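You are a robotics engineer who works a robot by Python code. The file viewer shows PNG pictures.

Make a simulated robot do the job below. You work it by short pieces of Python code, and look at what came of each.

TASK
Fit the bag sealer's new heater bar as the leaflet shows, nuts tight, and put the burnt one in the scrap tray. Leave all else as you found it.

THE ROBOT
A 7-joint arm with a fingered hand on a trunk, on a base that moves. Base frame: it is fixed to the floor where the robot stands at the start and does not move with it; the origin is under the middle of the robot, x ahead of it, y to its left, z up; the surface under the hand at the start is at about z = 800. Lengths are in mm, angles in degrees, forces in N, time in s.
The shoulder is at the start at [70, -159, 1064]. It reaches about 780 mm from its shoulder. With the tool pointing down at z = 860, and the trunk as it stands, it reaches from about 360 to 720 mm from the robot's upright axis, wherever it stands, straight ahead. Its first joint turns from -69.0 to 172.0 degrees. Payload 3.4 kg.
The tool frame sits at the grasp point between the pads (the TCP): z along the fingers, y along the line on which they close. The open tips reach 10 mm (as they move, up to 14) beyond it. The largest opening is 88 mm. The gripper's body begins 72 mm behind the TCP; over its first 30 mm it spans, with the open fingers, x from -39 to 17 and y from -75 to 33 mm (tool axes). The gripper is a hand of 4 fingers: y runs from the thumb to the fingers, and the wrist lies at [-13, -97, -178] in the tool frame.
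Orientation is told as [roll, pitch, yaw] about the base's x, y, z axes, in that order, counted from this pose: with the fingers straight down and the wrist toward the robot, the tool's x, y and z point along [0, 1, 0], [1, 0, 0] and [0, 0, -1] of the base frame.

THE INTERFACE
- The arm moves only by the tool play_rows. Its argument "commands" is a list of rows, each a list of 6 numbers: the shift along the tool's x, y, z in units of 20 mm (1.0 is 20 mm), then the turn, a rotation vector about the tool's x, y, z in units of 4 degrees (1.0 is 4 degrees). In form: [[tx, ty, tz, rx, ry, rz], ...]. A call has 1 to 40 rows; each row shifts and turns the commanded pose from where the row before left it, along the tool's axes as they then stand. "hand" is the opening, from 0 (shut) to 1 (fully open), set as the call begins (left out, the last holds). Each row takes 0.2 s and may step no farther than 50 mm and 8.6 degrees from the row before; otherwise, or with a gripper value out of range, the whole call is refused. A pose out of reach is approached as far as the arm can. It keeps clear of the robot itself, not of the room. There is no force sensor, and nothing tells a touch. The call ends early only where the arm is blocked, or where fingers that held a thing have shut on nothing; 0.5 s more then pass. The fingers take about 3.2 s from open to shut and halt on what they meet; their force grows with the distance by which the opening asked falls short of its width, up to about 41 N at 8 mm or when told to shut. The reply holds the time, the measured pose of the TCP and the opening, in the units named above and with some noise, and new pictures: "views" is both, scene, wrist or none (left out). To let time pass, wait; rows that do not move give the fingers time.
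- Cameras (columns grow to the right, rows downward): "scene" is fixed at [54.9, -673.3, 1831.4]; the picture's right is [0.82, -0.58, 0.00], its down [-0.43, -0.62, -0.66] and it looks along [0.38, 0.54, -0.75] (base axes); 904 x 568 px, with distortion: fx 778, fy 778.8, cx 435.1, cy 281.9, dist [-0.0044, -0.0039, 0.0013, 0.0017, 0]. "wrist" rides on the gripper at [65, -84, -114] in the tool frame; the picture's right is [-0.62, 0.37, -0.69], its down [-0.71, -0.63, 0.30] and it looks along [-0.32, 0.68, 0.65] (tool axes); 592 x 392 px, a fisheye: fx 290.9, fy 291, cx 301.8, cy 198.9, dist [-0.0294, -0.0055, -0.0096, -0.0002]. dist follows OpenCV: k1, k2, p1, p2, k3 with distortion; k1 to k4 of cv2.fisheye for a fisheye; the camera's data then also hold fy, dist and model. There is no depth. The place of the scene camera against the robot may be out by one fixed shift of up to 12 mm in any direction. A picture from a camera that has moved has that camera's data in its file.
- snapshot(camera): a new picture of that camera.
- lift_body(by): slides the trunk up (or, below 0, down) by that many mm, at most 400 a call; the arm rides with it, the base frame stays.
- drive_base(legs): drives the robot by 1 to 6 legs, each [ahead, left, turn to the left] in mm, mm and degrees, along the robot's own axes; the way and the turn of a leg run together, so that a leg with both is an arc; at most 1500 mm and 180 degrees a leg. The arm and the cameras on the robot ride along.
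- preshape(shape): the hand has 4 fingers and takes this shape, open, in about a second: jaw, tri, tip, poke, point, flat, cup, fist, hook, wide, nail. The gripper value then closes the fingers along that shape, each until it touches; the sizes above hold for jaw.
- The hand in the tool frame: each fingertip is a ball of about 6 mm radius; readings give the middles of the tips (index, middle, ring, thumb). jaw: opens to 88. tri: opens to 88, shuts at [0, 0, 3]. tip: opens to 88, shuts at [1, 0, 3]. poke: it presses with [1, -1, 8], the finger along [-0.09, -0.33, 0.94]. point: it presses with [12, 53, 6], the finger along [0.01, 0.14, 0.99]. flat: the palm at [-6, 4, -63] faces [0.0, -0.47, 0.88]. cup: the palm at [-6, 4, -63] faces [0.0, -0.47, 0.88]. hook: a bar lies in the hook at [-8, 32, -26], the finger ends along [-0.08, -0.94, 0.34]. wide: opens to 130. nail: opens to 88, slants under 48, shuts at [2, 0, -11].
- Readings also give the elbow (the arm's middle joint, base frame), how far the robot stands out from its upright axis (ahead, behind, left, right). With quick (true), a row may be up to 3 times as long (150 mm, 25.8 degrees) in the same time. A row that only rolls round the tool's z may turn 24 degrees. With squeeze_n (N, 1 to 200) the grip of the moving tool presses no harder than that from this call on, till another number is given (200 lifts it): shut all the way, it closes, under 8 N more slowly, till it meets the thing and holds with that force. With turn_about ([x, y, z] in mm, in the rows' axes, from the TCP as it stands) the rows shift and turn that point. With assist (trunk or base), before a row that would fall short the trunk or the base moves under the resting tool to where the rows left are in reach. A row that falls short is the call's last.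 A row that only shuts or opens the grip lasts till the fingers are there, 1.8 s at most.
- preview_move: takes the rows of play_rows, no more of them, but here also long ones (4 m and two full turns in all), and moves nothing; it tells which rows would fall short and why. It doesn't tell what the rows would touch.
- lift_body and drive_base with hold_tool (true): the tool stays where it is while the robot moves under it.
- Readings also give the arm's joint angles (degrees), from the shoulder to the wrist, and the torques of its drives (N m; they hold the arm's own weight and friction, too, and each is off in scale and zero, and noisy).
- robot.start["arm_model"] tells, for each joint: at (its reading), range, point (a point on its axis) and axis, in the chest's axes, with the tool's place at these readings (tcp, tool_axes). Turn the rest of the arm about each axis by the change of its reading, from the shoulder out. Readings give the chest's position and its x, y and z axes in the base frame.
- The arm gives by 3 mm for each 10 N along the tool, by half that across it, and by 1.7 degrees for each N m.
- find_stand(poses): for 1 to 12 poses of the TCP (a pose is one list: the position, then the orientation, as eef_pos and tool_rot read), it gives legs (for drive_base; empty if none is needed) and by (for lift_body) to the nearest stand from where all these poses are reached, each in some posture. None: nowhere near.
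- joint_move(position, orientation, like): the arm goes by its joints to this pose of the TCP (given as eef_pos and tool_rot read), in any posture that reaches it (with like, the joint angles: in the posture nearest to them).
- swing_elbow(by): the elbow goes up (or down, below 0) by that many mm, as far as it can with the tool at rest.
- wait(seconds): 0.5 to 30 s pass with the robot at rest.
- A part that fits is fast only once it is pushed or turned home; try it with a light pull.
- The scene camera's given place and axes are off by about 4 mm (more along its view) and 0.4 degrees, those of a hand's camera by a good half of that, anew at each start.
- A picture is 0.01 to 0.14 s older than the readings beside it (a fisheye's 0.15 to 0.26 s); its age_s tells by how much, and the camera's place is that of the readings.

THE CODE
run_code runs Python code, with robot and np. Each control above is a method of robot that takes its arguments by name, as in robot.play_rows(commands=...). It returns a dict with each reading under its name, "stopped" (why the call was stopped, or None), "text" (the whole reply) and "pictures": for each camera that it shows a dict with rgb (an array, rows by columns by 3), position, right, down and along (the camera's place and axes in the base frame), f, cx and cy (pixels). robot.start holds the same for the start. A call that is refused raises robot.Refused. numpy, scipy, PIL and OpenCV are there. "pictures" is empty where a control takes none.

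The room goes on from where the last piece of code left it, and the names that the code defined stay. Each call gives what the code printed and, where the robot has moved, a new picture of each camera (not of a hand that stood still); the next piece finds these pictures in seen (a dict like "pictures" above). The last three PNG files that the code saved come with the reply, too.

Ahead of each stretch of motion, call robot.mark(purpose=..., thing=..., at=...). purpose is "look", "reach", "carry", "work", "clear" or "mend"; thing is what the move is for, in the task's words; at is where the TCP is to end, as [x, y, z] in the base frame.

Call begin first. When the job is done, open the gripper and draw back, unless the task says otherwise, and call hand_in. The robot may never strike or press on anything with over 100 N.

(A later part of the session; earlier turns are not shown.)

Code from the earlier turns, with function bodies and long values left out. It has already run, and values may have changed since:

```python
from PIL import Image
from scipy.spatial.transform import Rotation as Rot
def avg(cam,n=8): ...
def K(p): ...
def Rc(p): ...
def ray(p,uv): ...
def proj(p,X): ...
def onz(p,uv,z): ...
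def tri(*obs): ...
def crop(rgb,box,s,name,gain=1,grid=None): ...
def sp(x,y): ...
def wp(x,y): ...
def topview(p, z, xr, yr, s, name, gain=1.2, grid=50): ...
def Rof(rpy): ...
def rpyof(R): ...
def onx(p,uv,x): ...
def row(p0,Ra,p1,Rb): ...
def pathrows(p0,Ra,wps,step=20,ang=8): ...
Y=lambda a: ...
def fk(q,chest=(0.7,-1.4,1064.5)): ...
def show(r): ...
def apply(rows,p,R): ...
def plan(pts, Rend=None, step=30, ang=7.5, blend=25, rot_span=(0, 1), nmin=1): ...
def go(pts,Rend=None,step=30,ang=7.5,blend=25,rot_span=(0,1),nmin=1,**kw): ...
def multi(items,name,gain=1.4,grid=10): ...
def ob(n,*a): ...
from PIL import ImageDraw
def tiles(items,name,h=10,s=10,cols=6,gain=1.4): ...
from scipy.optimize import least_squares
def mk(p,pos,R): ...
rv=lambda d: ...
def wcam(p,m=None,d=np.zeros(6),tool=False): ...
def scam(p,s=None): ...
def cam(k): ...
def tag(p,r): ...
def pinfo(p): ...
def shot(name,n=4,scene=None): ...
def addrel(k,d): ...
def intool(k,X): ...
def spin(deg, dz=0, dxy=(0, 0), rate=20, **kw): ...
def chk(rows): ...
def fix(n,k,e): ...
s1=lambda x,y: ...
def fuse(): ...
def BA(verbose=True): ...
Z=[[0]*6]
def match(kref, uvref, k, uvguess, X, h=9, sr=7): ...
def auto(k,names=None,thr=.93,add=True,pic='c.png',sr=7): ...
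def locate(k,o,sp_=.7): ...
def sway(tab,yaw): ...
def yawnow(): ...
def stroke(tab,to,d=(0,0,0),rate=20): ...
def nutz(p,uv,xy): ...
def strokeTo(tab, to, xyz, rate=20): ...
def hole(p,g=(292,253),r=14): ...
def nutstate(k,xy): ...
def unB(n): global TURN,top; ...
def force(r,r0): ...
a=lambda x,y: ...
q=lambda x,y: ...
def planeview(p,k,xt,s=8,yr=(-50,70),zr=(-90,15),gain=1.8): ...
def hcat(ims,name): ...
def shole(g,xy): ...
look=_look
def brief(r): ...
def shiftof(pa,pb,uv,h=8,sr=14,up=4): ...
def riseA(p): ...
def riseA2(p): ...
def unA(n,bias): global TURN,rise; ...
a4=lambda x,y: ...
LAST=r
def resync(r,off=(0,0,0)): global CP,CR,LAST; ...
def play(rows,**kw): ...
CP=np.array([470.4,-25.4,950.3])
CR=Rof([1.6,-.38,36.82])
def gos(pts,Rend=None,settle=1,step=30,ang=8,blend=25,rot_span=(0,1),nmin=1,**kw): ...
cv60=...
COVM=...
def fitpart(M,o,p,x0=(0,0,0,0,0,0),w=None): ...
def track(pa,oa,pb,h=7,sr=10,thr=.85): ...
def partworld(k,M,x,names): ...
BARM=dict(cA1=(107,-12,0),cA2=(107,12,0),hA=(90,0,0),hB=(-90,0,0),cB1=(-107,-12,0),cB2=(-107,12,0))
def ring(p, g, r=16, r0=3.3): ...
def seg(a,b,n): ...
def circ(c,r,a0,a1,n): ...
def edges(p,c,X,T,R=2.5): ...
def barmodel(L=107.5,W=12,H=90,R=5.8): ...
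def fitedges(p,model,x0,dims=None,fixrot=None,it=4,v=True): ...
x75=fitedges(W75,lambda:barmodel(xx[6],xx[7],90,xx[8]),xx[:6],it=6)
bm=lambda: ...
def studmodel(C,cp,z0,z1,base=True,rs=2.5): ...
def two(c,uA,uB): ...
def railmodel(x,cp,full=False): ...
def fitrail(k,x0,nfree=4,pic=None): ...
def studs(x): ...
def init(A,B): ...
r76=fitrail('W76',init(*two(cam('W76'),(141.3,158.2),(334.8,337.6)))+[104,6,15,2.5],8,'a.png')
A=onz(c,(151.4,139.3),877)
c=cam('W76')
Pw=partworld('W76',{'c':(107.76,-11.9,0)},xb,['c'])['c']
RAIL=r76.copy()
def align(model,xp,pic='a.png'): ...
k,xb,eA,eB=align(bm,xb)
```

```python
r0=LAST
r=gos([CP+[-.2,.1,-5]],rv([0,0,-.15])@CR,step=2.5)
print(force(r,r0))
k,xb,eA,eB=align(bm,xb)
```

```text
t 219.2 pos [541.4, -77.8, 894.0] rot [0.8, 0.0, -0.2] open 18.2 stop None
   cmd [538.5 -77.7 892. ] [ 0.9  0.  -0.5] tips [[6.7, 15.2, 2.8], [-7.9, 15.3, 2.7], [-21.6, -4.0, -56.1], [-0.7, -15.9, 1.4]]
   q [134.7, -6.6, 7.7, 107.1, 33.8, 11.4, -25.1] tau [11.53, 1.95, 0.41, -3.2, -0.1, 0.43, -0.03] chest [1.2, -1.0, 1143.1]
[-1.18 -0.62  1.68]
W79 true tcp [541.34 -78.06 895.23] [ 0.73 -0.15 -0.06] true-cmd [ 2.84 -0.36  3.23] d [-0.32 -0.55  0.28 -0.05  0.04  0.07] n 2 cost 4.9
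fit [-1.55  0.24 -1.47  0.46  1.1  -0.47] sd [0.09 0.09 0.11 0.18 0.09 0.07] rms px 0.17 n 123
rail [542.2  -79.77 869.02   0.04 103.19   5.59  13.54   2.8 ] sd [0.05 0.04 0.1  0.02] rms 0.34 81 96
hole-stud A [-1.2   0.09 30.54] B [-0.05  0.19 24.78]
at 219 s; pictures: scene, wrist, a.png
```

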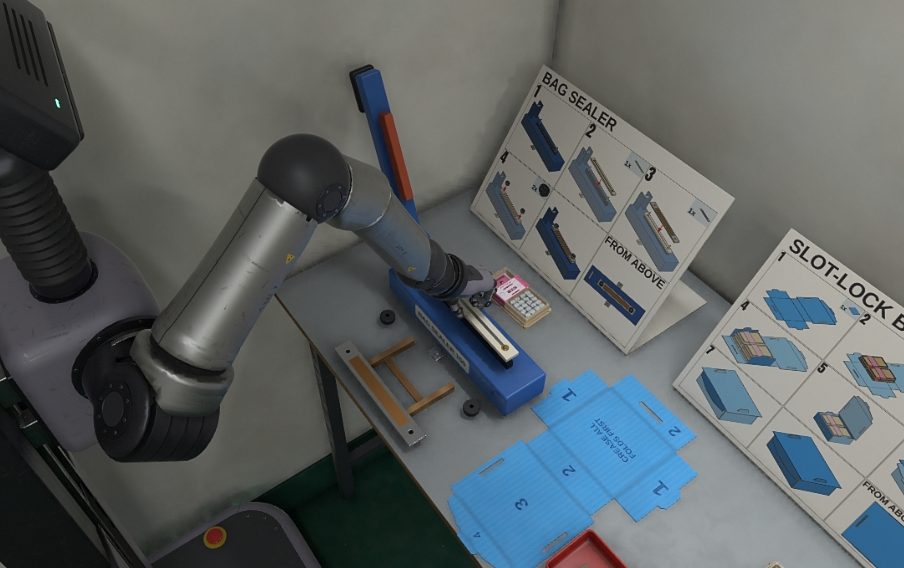

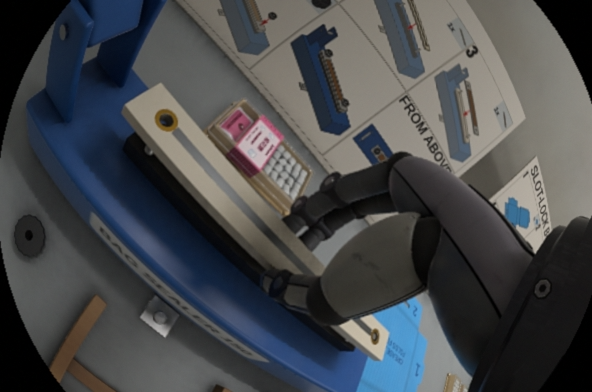

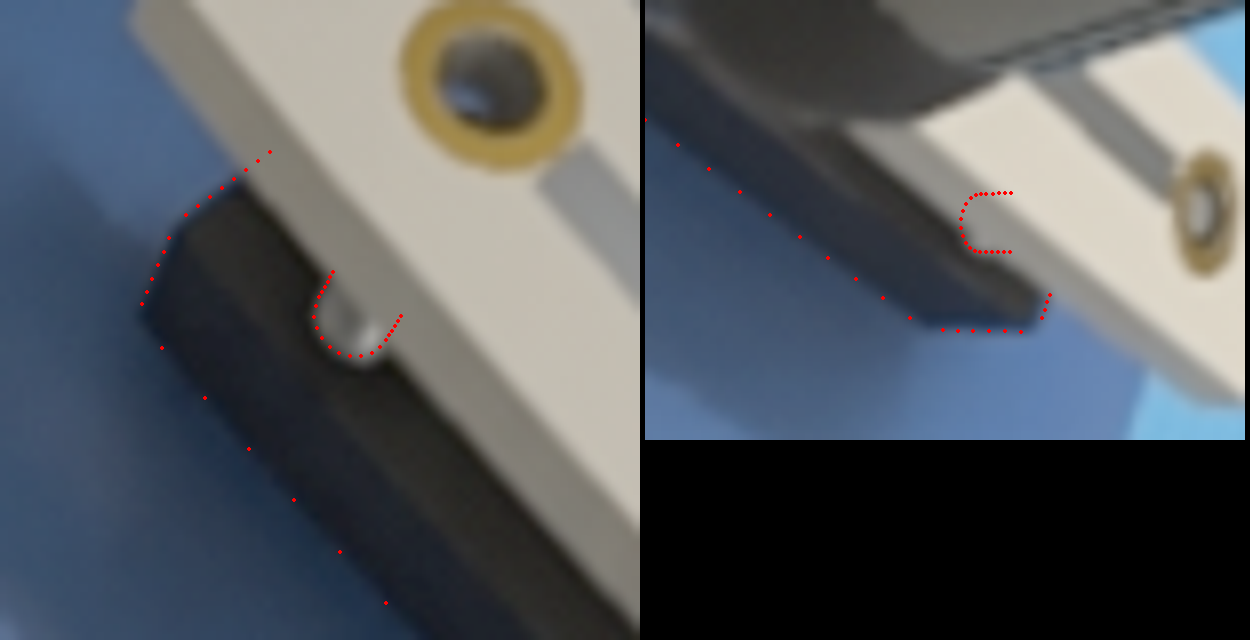

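```python
r=gos([CP+[.9,0,0]],rv([0,0,-.55])@CR,step=2.5)
print(force(r,r0))
k,xb,eA,eB=align(bm,xb,None)
p=globals()[k];multi([(p,(125,85,205,165),8),(p,(340,305,405,370),8)],'a.png',1.4)
```

```text
t 219.8 pos [541.3, -77.7, 894.0] rot [0.9, 0.0, -1.0] open 18.2 stop None
   cmd [539.4 -77.7 892. ] [ 0.9  0.  -1. ] tips [[6.7, 15.2, 2.8], [-7.9, 15.3, 2.7], [-21.6, -4.0, -56.1], [-0.7, -15.9, 1.4]]
   q [134.8, -7.1, 7.5, 107.0, 34.5, 11.2, -24.7] tau [12.23, 1.26, -0.39, -3.13, 0.05, 0.24, -0.02] chest [1.1, -1.0, 1143.1]
[ 1.44  0.52 -1.08]
W80 true tcp [541.29 -78.05 894.84] [ 0.76 -0.01 -0.92] true-cmd [ 1.89 -0.35  2.84] d [-0.5  -0.73  0.26 -0.05  0.05  0.08] n 2 cost 4.7
fit [-1.75  0.17 -1.52  0.52  1.91 -0.88] sd [0.09 0.09 0.11 0.18 0.09 0.07] rms px 0.15 n 122
rail [542.03 -79.96 870.12  -0.32 103.19   5.59  13.54   2.8 ] sd [0.06 0.04 0.11 0.03] rms 0.34 64 96
hole-stud A [-1.04  0.04 30.41] B [-0.17  0.23 22.03]
at 220 s; pictures: scene, wrist, a.png
```

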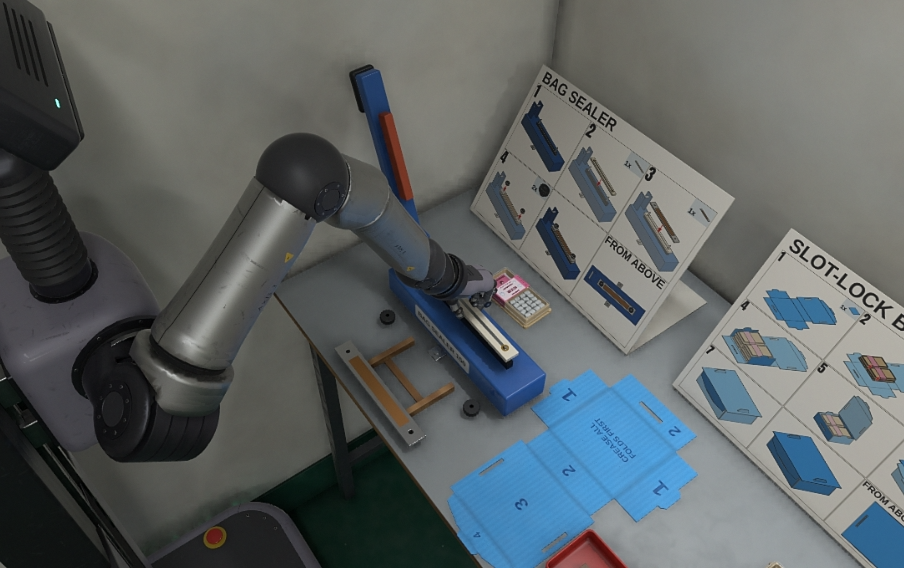

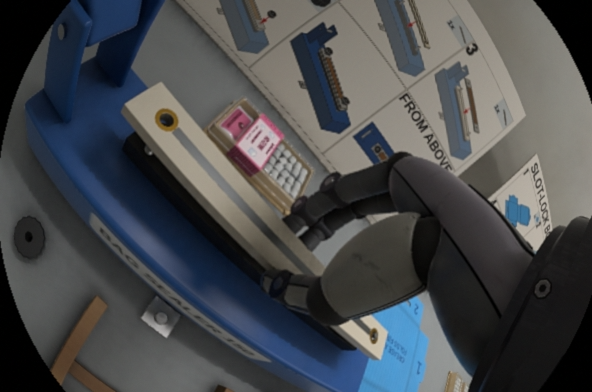

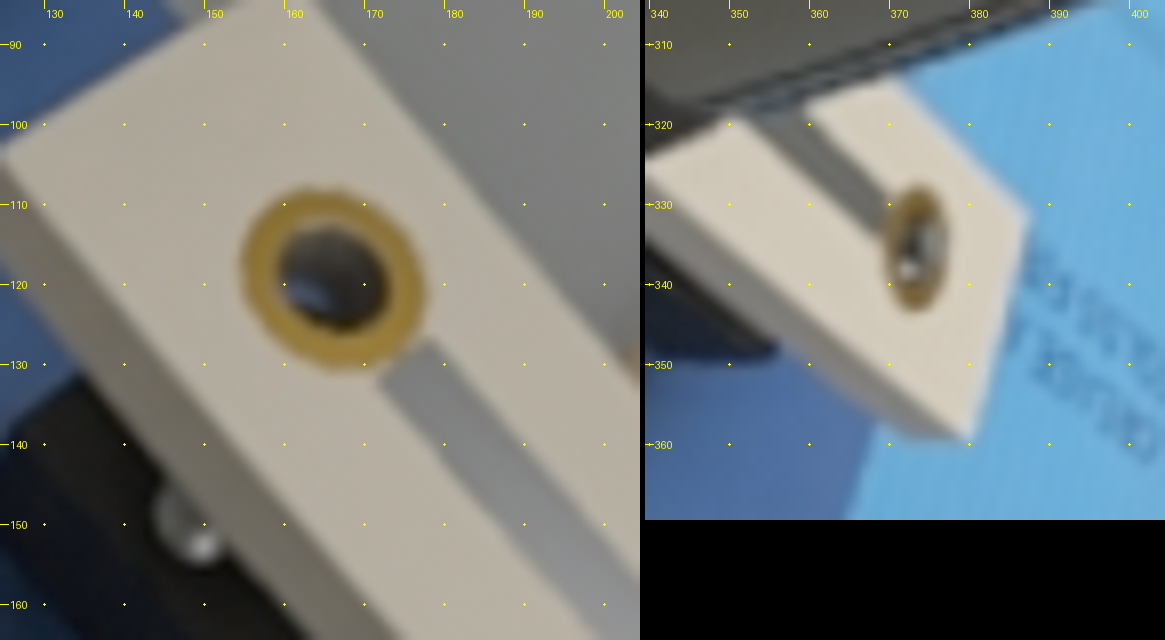

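```python
r=gos([CP+[1.1,0,.5]],step=2.5)
print(force(r,r0))
k,xb,eA,eB=align(bm,xb,None)
p=globals()[k];multi([(p,(125,85,205,165),8),(p,(340,305,405,370),8)],'a.png',1.4)
```

```text
t 220.4 pos [542.7, -76.9, 893.2] rot [0.9, 0.1, -1.0] open 18.1 stop None
   cmd [540.5 -77.7 892.5] [ 0.9  0.  -1. ] tips [[6.7, 15.2, 2.8], [-7.9, 15.3, 2.7], [-21.6, -4.0, -56.1], [-0.7, -15.9, 1.4]]
   q [134.7, -7.4, 7.3, 106.7, 34.8, 10.9, -24.6] tau [11.56, 0.98, -0.07, -3.07, 0.08, 0.36, -0.02] chest [1.2, -0.9, 1143.1]
[-0.54 -0.04  1.49]
W81 true tcp [542.26 -78.2  894.13] [ 0.86  0.13 -0.98] true-cmd [ 1.77 -0.5   1.63] d [-0.72 -1.2   0.35 -0.07  0.06  0.1 ] n 2 cost 6.4
fit [-0.98  2.89  2.49 -1.61  0.29 -1.8 ] sd [0.12 0.13 0.18 0.29 0.14 0.09] rms px 0.43 n 109
rail [542.3  -79.81 869.32   0.03 103.19   5.59  13.54   2.8 ] sd [0.05 0.05 0.1  0.02] rms 0.35 72 96
hole-stud A [ 1.59  0.6  24.08] B [ 4.08  0.65 20.52]
at 220 s; pictures: scene, wrist, a.png
```

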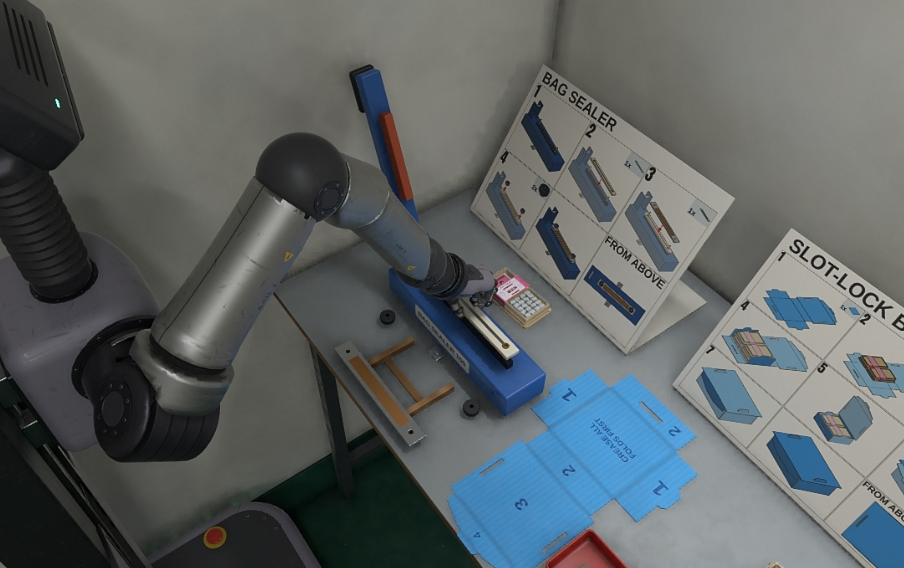

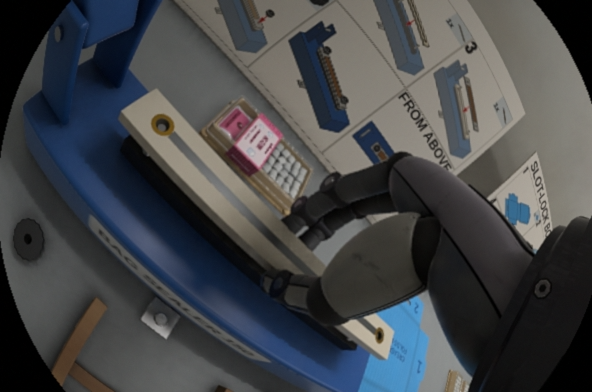

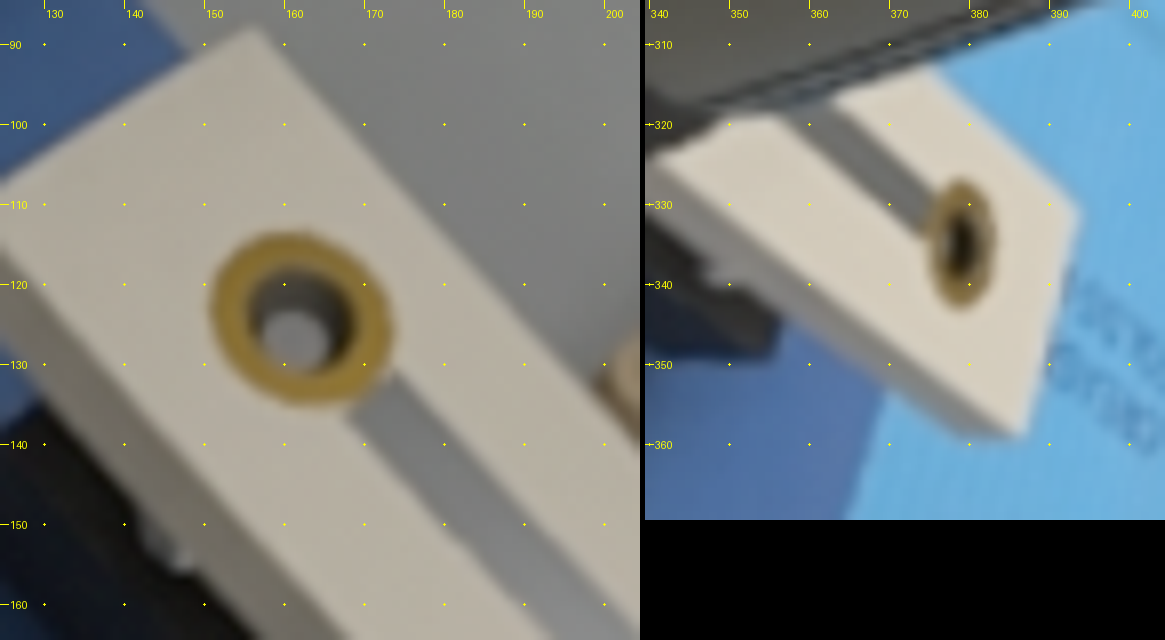

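```python
xb=fitedges(W81,bm,x75,it=8);h=partworld('W81',BARM,xb,['hA','hB']);print(h,h['hA'][2]-869.3,h['hB'][2]-869.3)
if max(h['hA'][2],h['hB'][2])-869.3<29:
    r=gos([CP+[-.3,0,-10]],rv([0,0,.3])@CR,step=4,settle=0)
    print(force(r,r0));k=look(names=['tab','tab2'],thr=.9);p=globals()[k];xb=fitedges(p,bm,xb,it=6);print(partworld(k,BARM,xb,['hA','hB']))
    multi([(p,(125,85,205,165),8),(p,(340,305,405,370),8)],'a.png',1.4)
```

```text
fit [-1.54  0.21 -1.5   0.48 -0.99 -0.99] sd [0.09 0.08 0.12 0.18 0.09 0.07] rms px 0.14 n 123
{'hA': array([542.43,  10.23, 895.41]), 'hB': array([ 542.47, -169.77,  895.8 ])} 26.110000000000014 26.5
t 221.6 pos [542.4, -77.5, 884.4] rot [0.8, 0.1, -0.6] open 17.5 stop None
   cmd [540.2 -77.7 882.5] [ 0.9  0.  -0.7] tips [[6.7, 15.2, 2.8], [-7.3, 14.5, 2.5], [-21.6, -4.0, -56.1], [-0.7, -15.9, 1.4]]
   q [132.8, -6.4, 7.8, 106.2, 33.6, 12.4, -24.8] tau [11.54, 1.74, 0.51, -2.76, -0.15, 0.41, -0.01] chest [1.2, -0.7, 1143.9]
[-0.73 -0.62  1.58]
W82 true tcp [542.56 -78.1  884.63] [ 0.79  0.14 -0.51] true-cmd [ 2.36 -0.4   2.13] d [-0.52 -0.66  0.32 -0.05  0.05  0.08] n 2 cost 5.0
fit [-1.5   0.2  -1.59  1.12  0.76 -1.09] sd [0.09 0.08 0.11 0.18 0.09 0.07] rms px 0.22 n 122
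{'hA': array([541.86,  10.34, 888.65]), 'hB': array([ 543.64, -169.59,  883.75])}
at 222 s; pictures: scene, wrist, a.png
```

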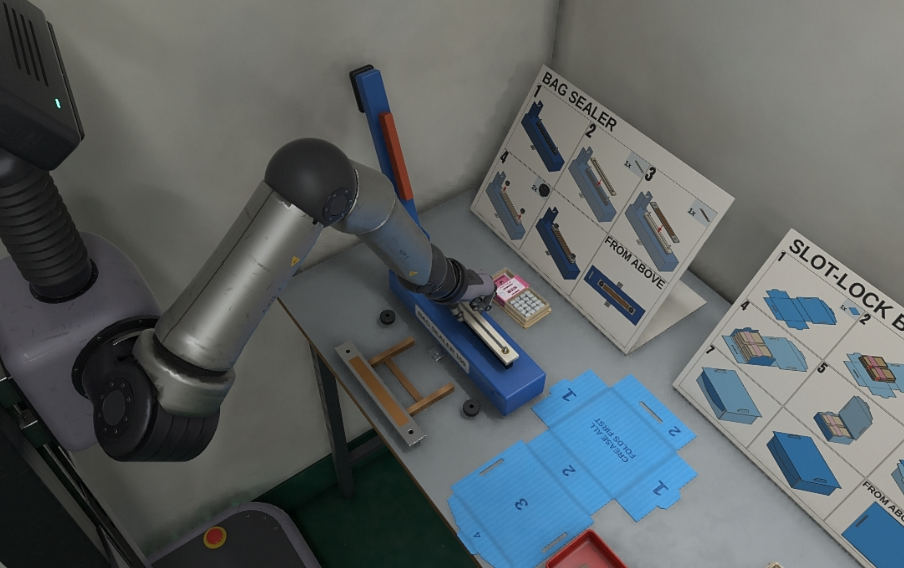

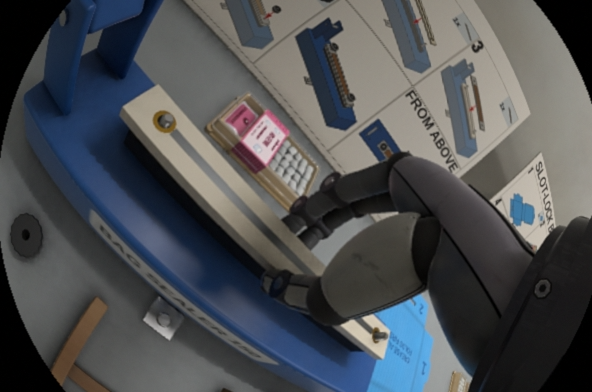

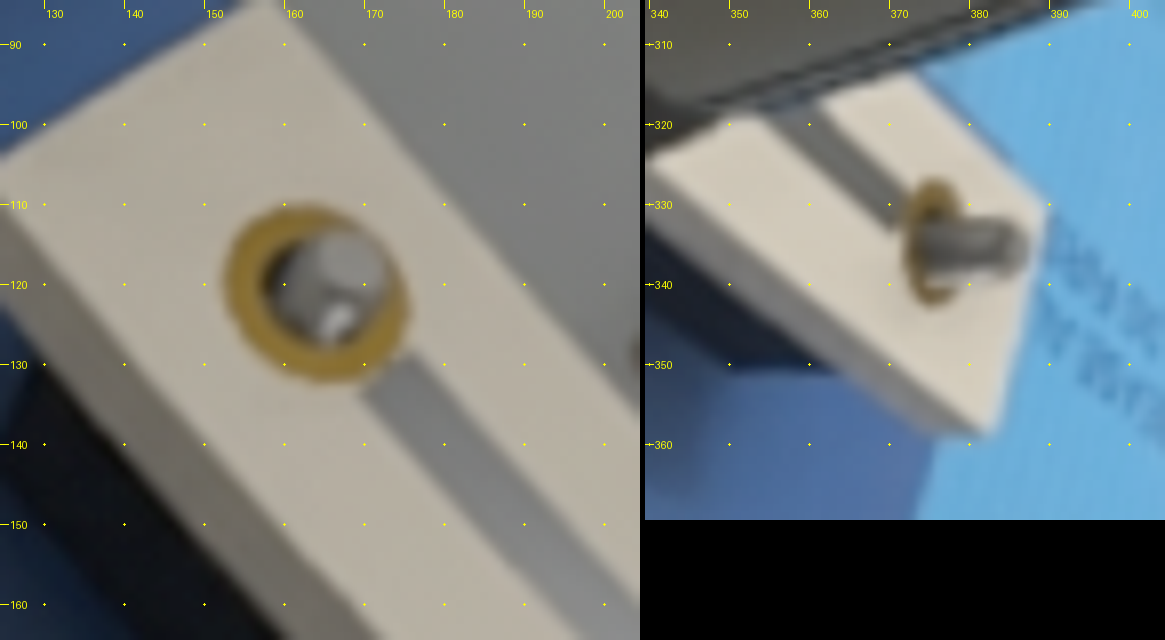

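```python
r=gos([CP+[-.3,-.5,-11]],rv([0,0,-.35])@CR,step=4)
print(force(r,r0));k=look(names=['tab','tab2'],thr=.9);p=globals()[k];xb=fitedges(p,bm,np.array([-1.5,.2,-1.5,.5,-.8,-1]),it=8);print(partworld(k,BARM,xb,['hA','hB']))
multi([(p,(125,85,205,165),8),(p,(340,305,405,370),8)],'a.png',1.4)
```

```text
t 222.8 pos [541.8, -77.3, 875.2] rot [1.0, 0.0, -1.1] open 17.3 stop None
   cmd [539.9 -78.2 871.5] [ 0.9  0.  -1.1] tips [[6.7, 15.2, 2.8], [-7.3, 14.5, 2.5], [-21.6, -4.0, -56.1], [-0.7, -15.9, 1.4]]
   q [131.1, -6.2, 8.0, 105.7, 33.3, 13.9, -24.5] tau [10.37, 0.92, 0.23, -2.45, 0.0, -0.08, -0.02] chest [0.9, -0.7, 1144.0]
[ 0.32 -0.83  3.66]
W83 true tcp [541.61 -78.04 874.99] [ 0.9   0.   -1.08] true-cmd [1.71 0.16 3.49] d [ 0.15 -0.39  0.31 -0.03  0.01  0.07] n 2 cost 5.0
fit [-1.3   0.14 -1.5   0.31 -0.82 -1.02] sd [0.1  0.08 0.11 0.19 0.1  0.07] rms px 0.24 n 118
{'hA': array([541.81,  10.64, 876.61]), 'hB': array([ 541.64, -169.36,  876.32])}
at 223 s; pictures: scene, wrist, a.png
```

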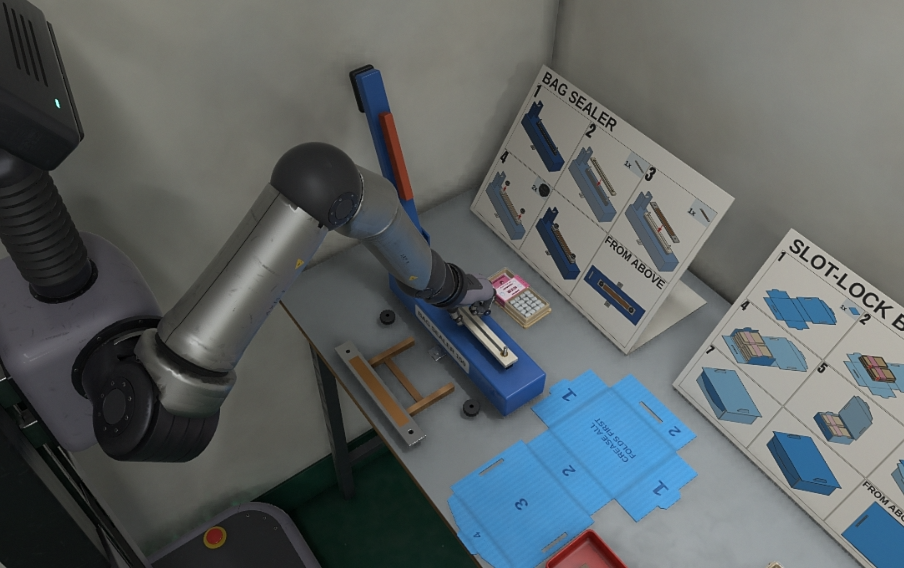

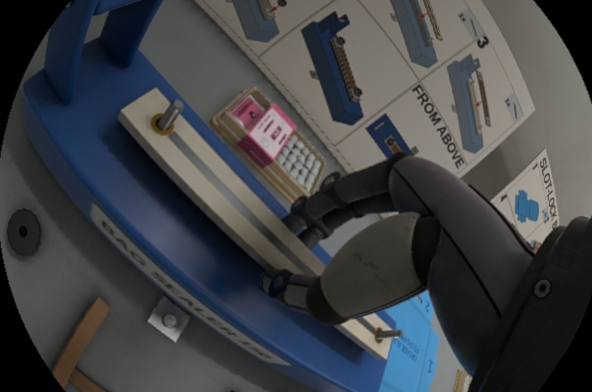

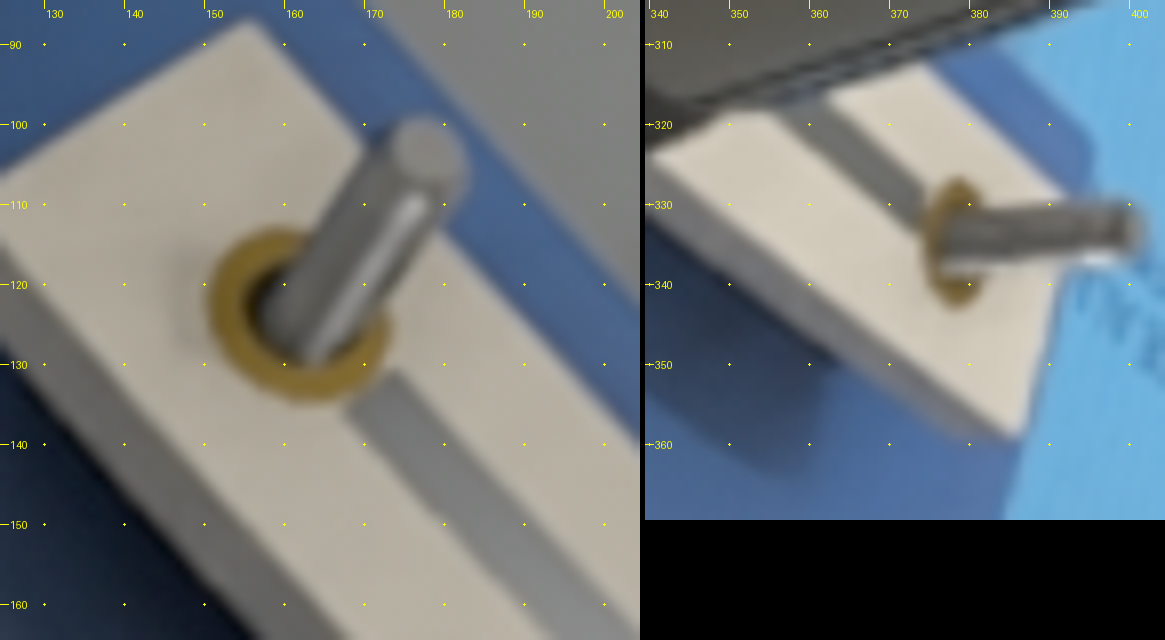

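```python
robot.mark(purpose='clear',thing='new heater bar',at=[541,-78,905])
r=play(Z*2,hand=38/88)
k=look(names=['tab','tab2'],thr=.9);p=globals()[k];xb=fitedges(p,bm,xb,it=8);print(partworld(k,BARM,xb,['hA','hB']))
robot.mark(purpose='reach',thing='cover strip',at=[371,-79,818.5])
r=gos([[539.9,-78.2,912],[470,-78,900],[368.6,-78.5,850],[368.6,-78.5,832]],Y(-.4),step=25,blend=25,rot_span=(.2,.8))
k=look(names=['tab'],thr=.9)
hcat([topview(cam(k),818.7,(330,480),(-220,60),4,None,grid=20)],'a.png')
S7=avg('scene',10);crop(S7,(410,260,530,380),9,'b.png',1.1,10)
```

```text
t 224.2 pos [541.4, -77.5, 873.6] rot [1.0, 0.1, -1.1] open 37.8 stop None
   cmd [539.9 -78.2 871.5] [ 0.9  0.  -1.1] tips [[6.1, 25.1, 3.2], [-6.7, 24.9, 4.8], [-20.9, -6.3, -46.9], [-0.2, -25.6, 1.8]]
   q [130.9, -6.1, 8.0, 105.7, 33.3, 13.9, -24.5] tau [11.71, 1.31, 0.28, -2.72, -0.01, 0.33, 0.01] chest [1.0, -0.6, 1143.9]
W84 true tcp [541.34 -77.79 873.76] [ 0.87  0.05 -1.02] true-cmd [1.44 0.41 2.26] d [-0.43 -0.35  0.22 -0.03  0.03  0.07] n 2 cost 3.9
fit [-1.37  0.43 -2.8  -0.37 -0.81 -1.11] sd [0.09 0.08 0.11 0.19 0.09 0.07] rms px 0.25 n 120
{'hA': array([541.61,  10.78, 876.62]), 'hB': array([ 541.88, -169.22,  876.44])}
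t 227.3 pos [370.2, -79.2, 834.7] rot [-0.1, -0.2, -0.1] open 38.0 stop None
   cmd [368.6 -78.5 832. ] [-0.  -0.  -0.4] tips [[6.1, 25.1, 3.2], [-6.7, 24.9, 4.8], [-20.9, -6.3, -46.9], [-0.2, -25.6, 1.8]]
   q [128.5, 0.9, 16.8, 139.7, 22.5, 50.4, -15.2] tau [10.11, 1.23, 0.97, 0.24, -0.09, 0.44, 0.02] chest [0.9, -0.9, 1143.9]
cam-tcp [370.79 -79.28 834.99] [-0.16 -0.07 -0.23] | eef [370.2 -79.2 834.7] [-0.1 -0.2 -0.1] | cmd [368.6 -78.5 832. ] [-0.  -0.  -0.4]
at 227 s; pictures: scene, wrist, a.png, b.png
```

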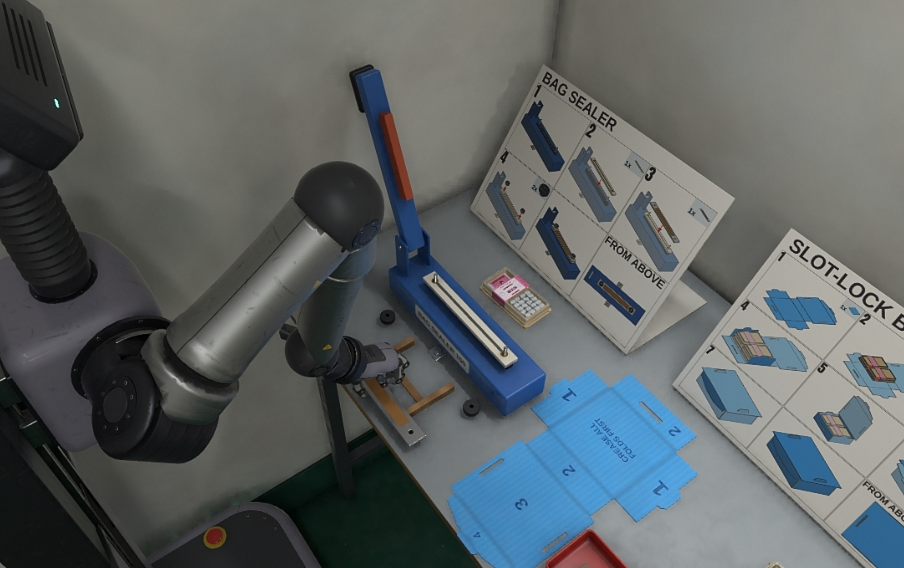

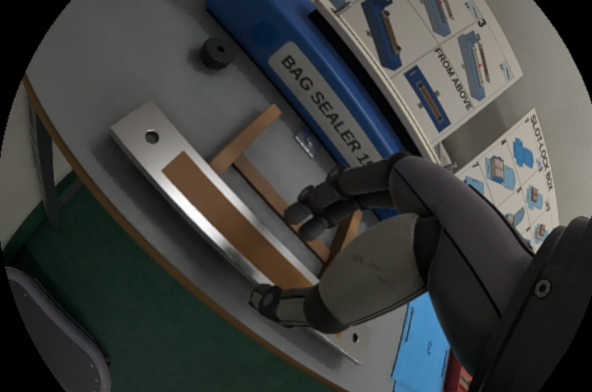

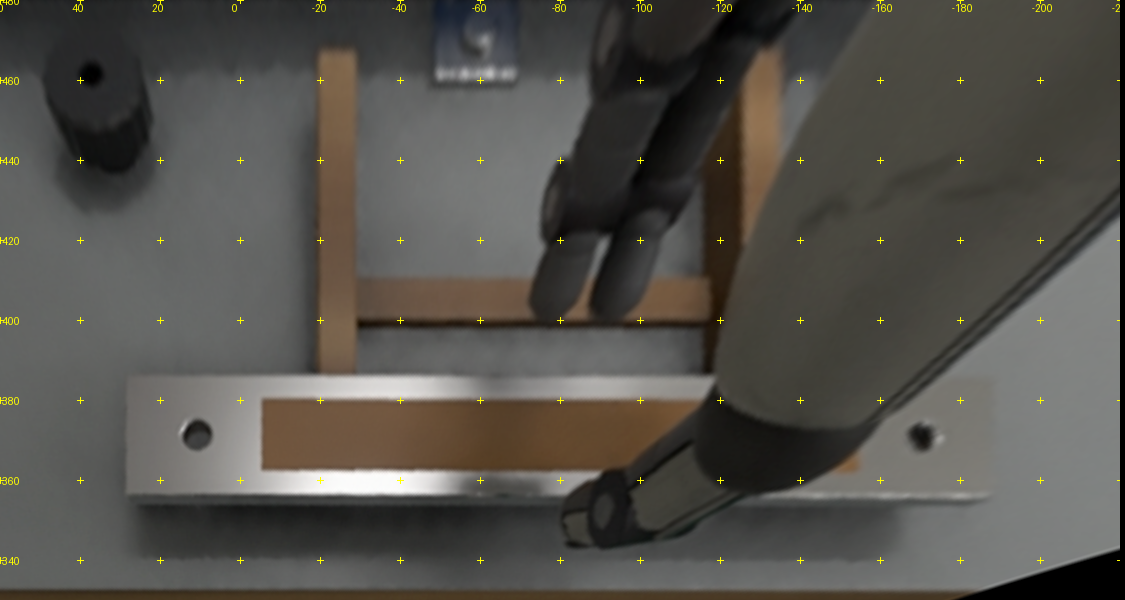

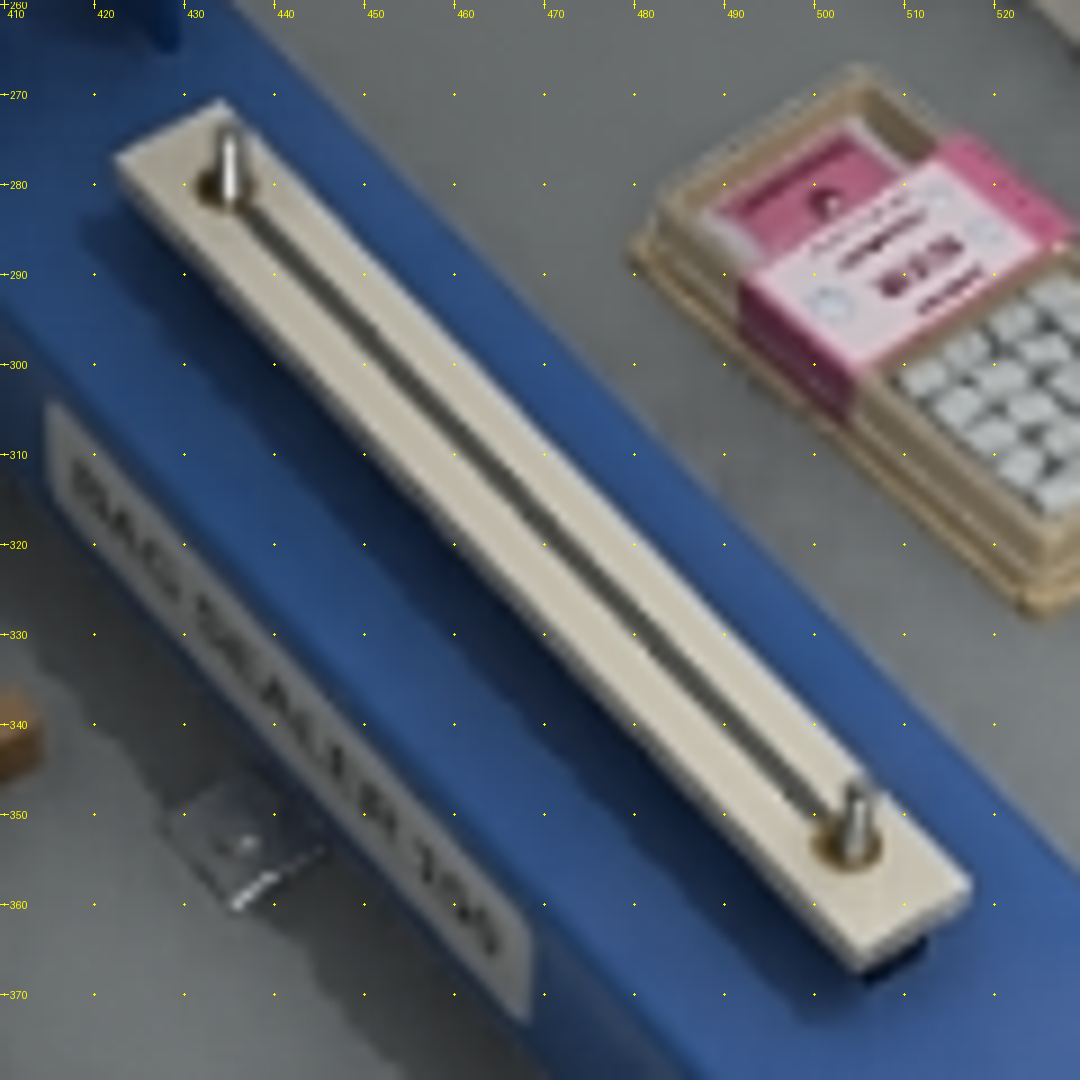

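```python
r=gos([CP+[.8,0,-15.5]],step=7,hand=42/88)
k=look(names=['tab'],thr=.9);p=globals()[k]
def covmodel(L=107.5,W=14.9,TL=74,TW=9,R=3.7):
    ps=[seg((L-2,W,0),(22,W,0),20),seg((L-2,-W,0),(15,-W,0),20),seg((L,-W+2,0),(L,W-2,0),12),seg((-L,-W+3,0),(-L,W-3,0),8),
        seg((TL-2,TW,-.2),(20,TW,-.2),16),seg((TL-2,-TW,-.2),(12,-TW,-.2),16),seg((TL,-TW+1.5,-.2),(TL,TW-1.5,-.2),10),
        seg((-TL,-TW+2,-.2),(-TL,-1,-.2),8),seg((-TL+2.5,-TW,-.2),(-62,-TW,-.2),8),circ((90,0,0),R,60,300,14),circ((-90,0,0),R,-110,110,10)]
    return np.vstack([a for a,b in ps]),np.vstack([b for a,b in ps])
o=track(W63,track(W60,cv60,W63),p);x=fitpart(COVM,o,p)
Rl=Rot.from_matrix(p['tR'].T@Rof([0,0,rpyof(p['tR'])[2]])).as_rotvec(degrees=True);print(Rl)
xc=fitedges(p,covmodel,x,[107.5,14.9,74,9,3.7],fixrot=Rl[:2])
multi([(p,(110,75,215,175),7),(p,(335,305,395,370),8)],'a.png',1.3)
```

```text
t 228.3 pos [370.2, -79.8, 818.8] rot [-0.1, -0.2, -0.1] open 41.2 stop None
   cmd [369.4 -78.5 816.5] [-0.  -0.  -0.4] tips [[7.1, 26.8, 3.2], [-6.6, 26.6, 4.0], [-20.9, -6.3, -46.9], [0.2, -27.4, 2.2]]
   q [124.6, 0.5, 16.3, 137.7, 21.1, 52.2, -14.4] tau [8.97, 0.64, 0.9, -0.25, -0.18, 0.42, 0.01] chest [1.1, -0.9, 1143.9]
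cam-tcp [370.6  -79.62 819.21] [-0.11 -0.07 -0.21] | eef [370.2 -79.8 818.8] [-0.1 -0.2 -0.1] | cmd [369.4 -78.5 816.5] [-0.  -0.  -0.4]
in tool [-0.55  0.1   2.11 -1.03 -0.45  0.27] sd [0.18 0.37 0.49 1.36 0.46 0.31] max res px 0.28674634497531315
[ 0.07  0.11 -0.  ]
fit [ -0.74  -0.11   1.96   0.07   0.05   0.01 107.74  14.75  74.08   8.95   3.65] sd [0.07 0.09 0.12 0.06 0.06 0.05 0.11 0.04 0.08 0.03 0.05] rms px 0.21 n 133
at 228 s; pictures: scene, wrist, a.png
```

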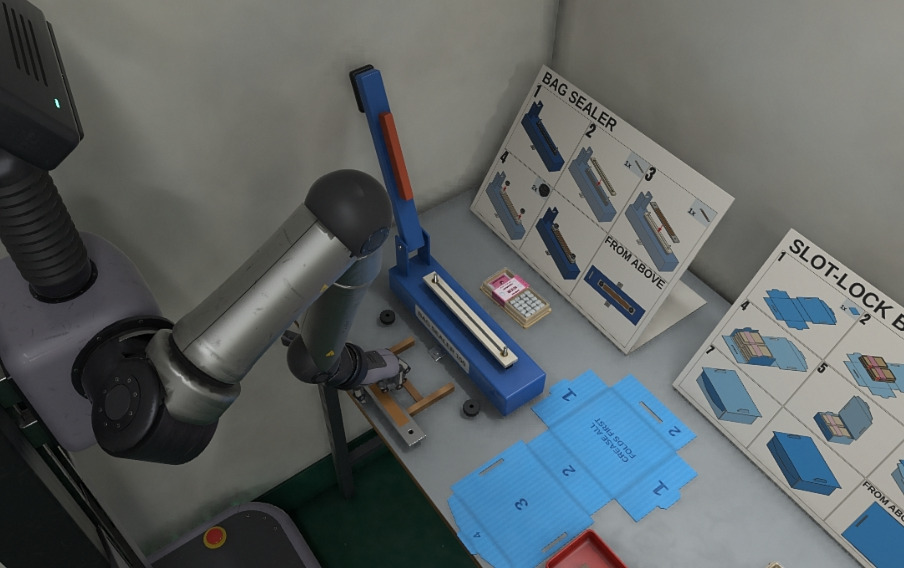

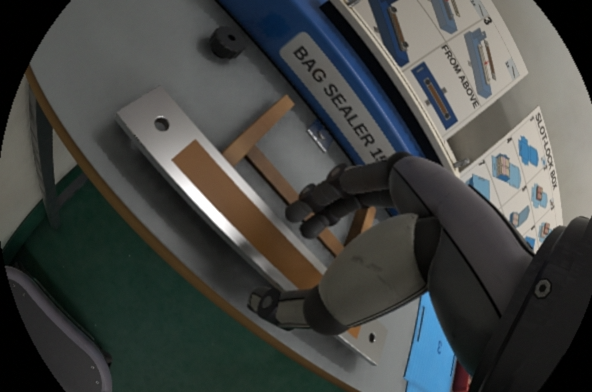

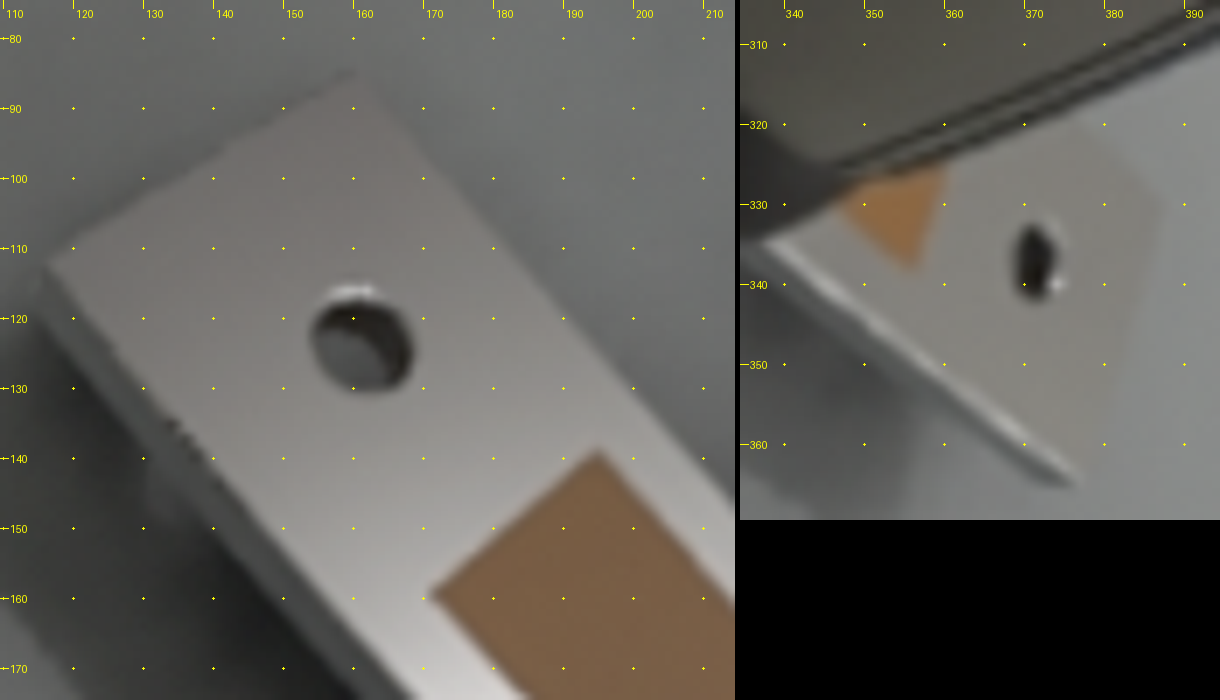

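```python
print(fitedges(W58,covmodel,np.array([-2,0,0,0,0,0.]),[107.5,14.9,74,9,3.7],fixrot=[.2,-.1]))
cm=lambda:covmodel(107.4,14.75,73.9,8.95,3.65)
r=play(plan([CP+[.2,0,-1.9]])+Z*3,hand=.15,squeeze_n=17)
k=look(names=['tab'],thr=.9);xc=fitedges(globals()[k],cm,np.array([-.9,0,.3,0,0,0]),it=8)
robot.mark(purpose='carry',thing='cover strip',at=[542,-79.7,881.5])
r=go([CP+[0,0,22]],step=8)
k=look(names=['tab'],thr=.9);xc=fitedges(globals()[k],cm,xc,it=8)
```

```text
fit [ -2.15   0.84   1.62   0.21  -0.06   0.47 107.72  14.82  74.07   8.99   3.73] sd [0.08 0.1  0.14 0.06 0.05 0.04 0.13 0.04 0.09 0.03 0.07] rms px 0.31 n 135
[ -2.15   0.84   1.62   0.21  -0.06   0.47 107.72  14.82  74.07   8.99   3.73]
t 229.7 pos [370.8, -77.6, 816.5] rot [-0.1, -0.2, -0.1] open 13.5 stop None
   cmd [369.6 -78.5 814.6] [-0.  -0.  -0.4] tips [[5.6, 5.6, 0.1], [-8.3, 5.5, -0.6], [-20.7, -6.0, -52.5], [0.1, -2.4, -0.7]]
   q [124.1, 0.4, 16.2, 137.2, 21.0, 52.2, -14.4] tau [9.64, 0.94, 0.93, -0.13, -0.09, 0.44, 0.0] chest [1.1, -0.9, 1143.9]
cam-tcp [371.41 -78.19 816.59] [-0.12 -0.1  -0.24] | eef [370.8 -77.6 816.5] [-0.1 -0.2 -0.1] | cmd [369.6 -78.5 814.6] [-0.  -0.  -0.4]
fit [  8.66  44.08  58.99 -20.3   19.95 -10.44] sd [0.05 0.29 0.36 1.76 0.19 0.31] rms px 0.75 n 32
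t 231.2 pos [371.1, -79.4, 839.7] rot [-0.1, -0.2, -0.1] open 5.9 stop None
   cmd [369.6 -78.5 836.6] [-0.  -0.  -0.4] tips [[7.9, 9.4, 2.6], [-6.5, 8.4, 3.7], [-21.4, -6.5, -49.1], [-0.8, -8.3, 2.4]]
   q [129.8, 0.8, 17.1, 140.1, 23.1, 49.6, -15.4] tau [9.44, 1.32, 1.3, -0.27, -0.09, 0.43, -0.02] chest [1.1, -0.9, 1143.9]
cam-tcp [370.59 -79.69 839.48] [-0.08 -0.05 -0.29] | eef [371.1 -79.4 839.7] [-0.1 -0.2 -0.1] | cmd [369.6 -78.5 836.6] [-0.  -0.  -0.4]
fit [  9.08  41.76  57.4  -21.53  22.01 -10.08] sd [0.11 0.55 0.76 1.67 0.28 0.39] rms px 0.71 n 37
at 231 s; pictures: scene, wrist
```

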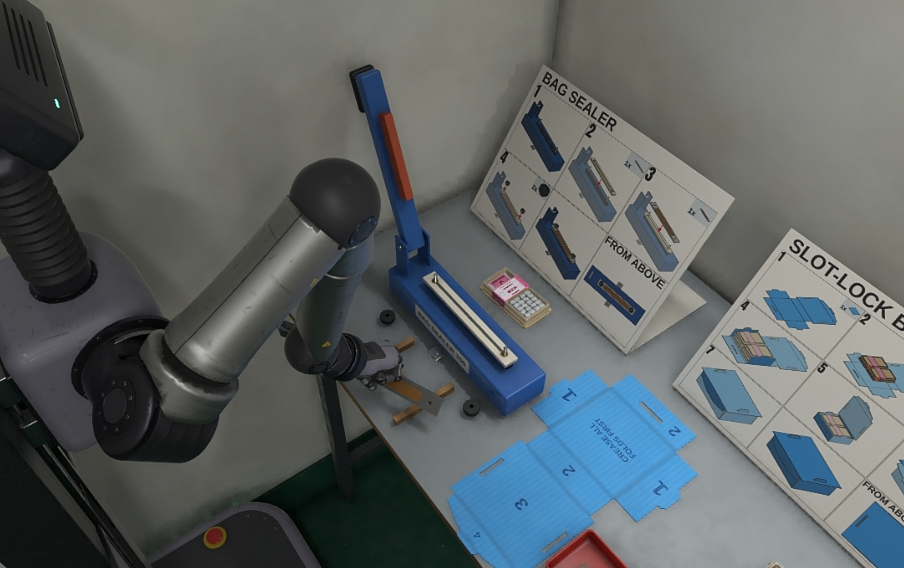

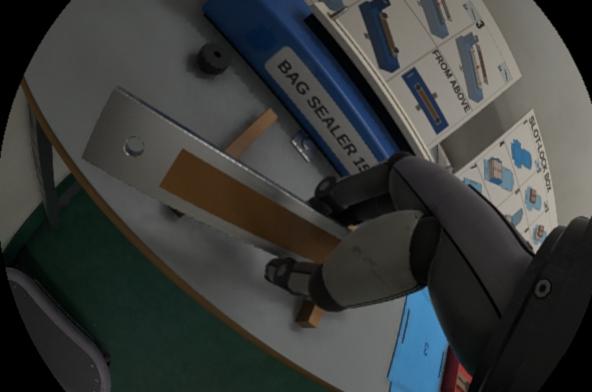

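```python
S8=avg('scene',12)
crop(W88,(60,60,400,350),3.6,'a.png',1.7,20)
crop(W87,(60,60,420,392),3.2,'b.png',1.7,20)
crop(S8,(310,310,480,450),7,'c.png',1.5,10)
print(LAST['text'])
print(np.abs(seen['wrist']['rgb'].astype(float)-W88['rgb']).mean())
```

```text
clock: 231.2
eef_pos: [371.1, -79.4, 839.7]
tool_rot: [-0.1, -0.2, -0.1]
opening: 5.9
shape: tri
fingertips: [[7.9, 9.4, 2.6], [-6.5, 8.4, 3.7], [-21.4, -6.5, -49.1], [-0.8, -8.3, 2.4]]
joint angles: [129.8, 0.8, 17.1, 140.1, 23.1, 49.6, -15.4]
joint torques: [9.44, 1.32, 1.3, -0.27, -0.09, 0.43, -0.02]
elbow: [301.9, -152.0, 1300.7]
joints allow a turn about the tool's z of: [320.0, -260.0]
trunk travel left (down, up): [-767.0, 73.0]
robot x, y, heading: [1.1, -0.5, -0.2]
stands out: [413.0, 225.0, 226.0, 224.0]
chest position: [1.1, -0.9, 1143.9]
chest axes: [[1.0, 0.0, -0.0006], [0.0, 1.0, 0.0007], [0.0006, -0.0007, 1.0]]
7.948202507354293
at 231 s; pictures: a.png, b.png, c.png
```

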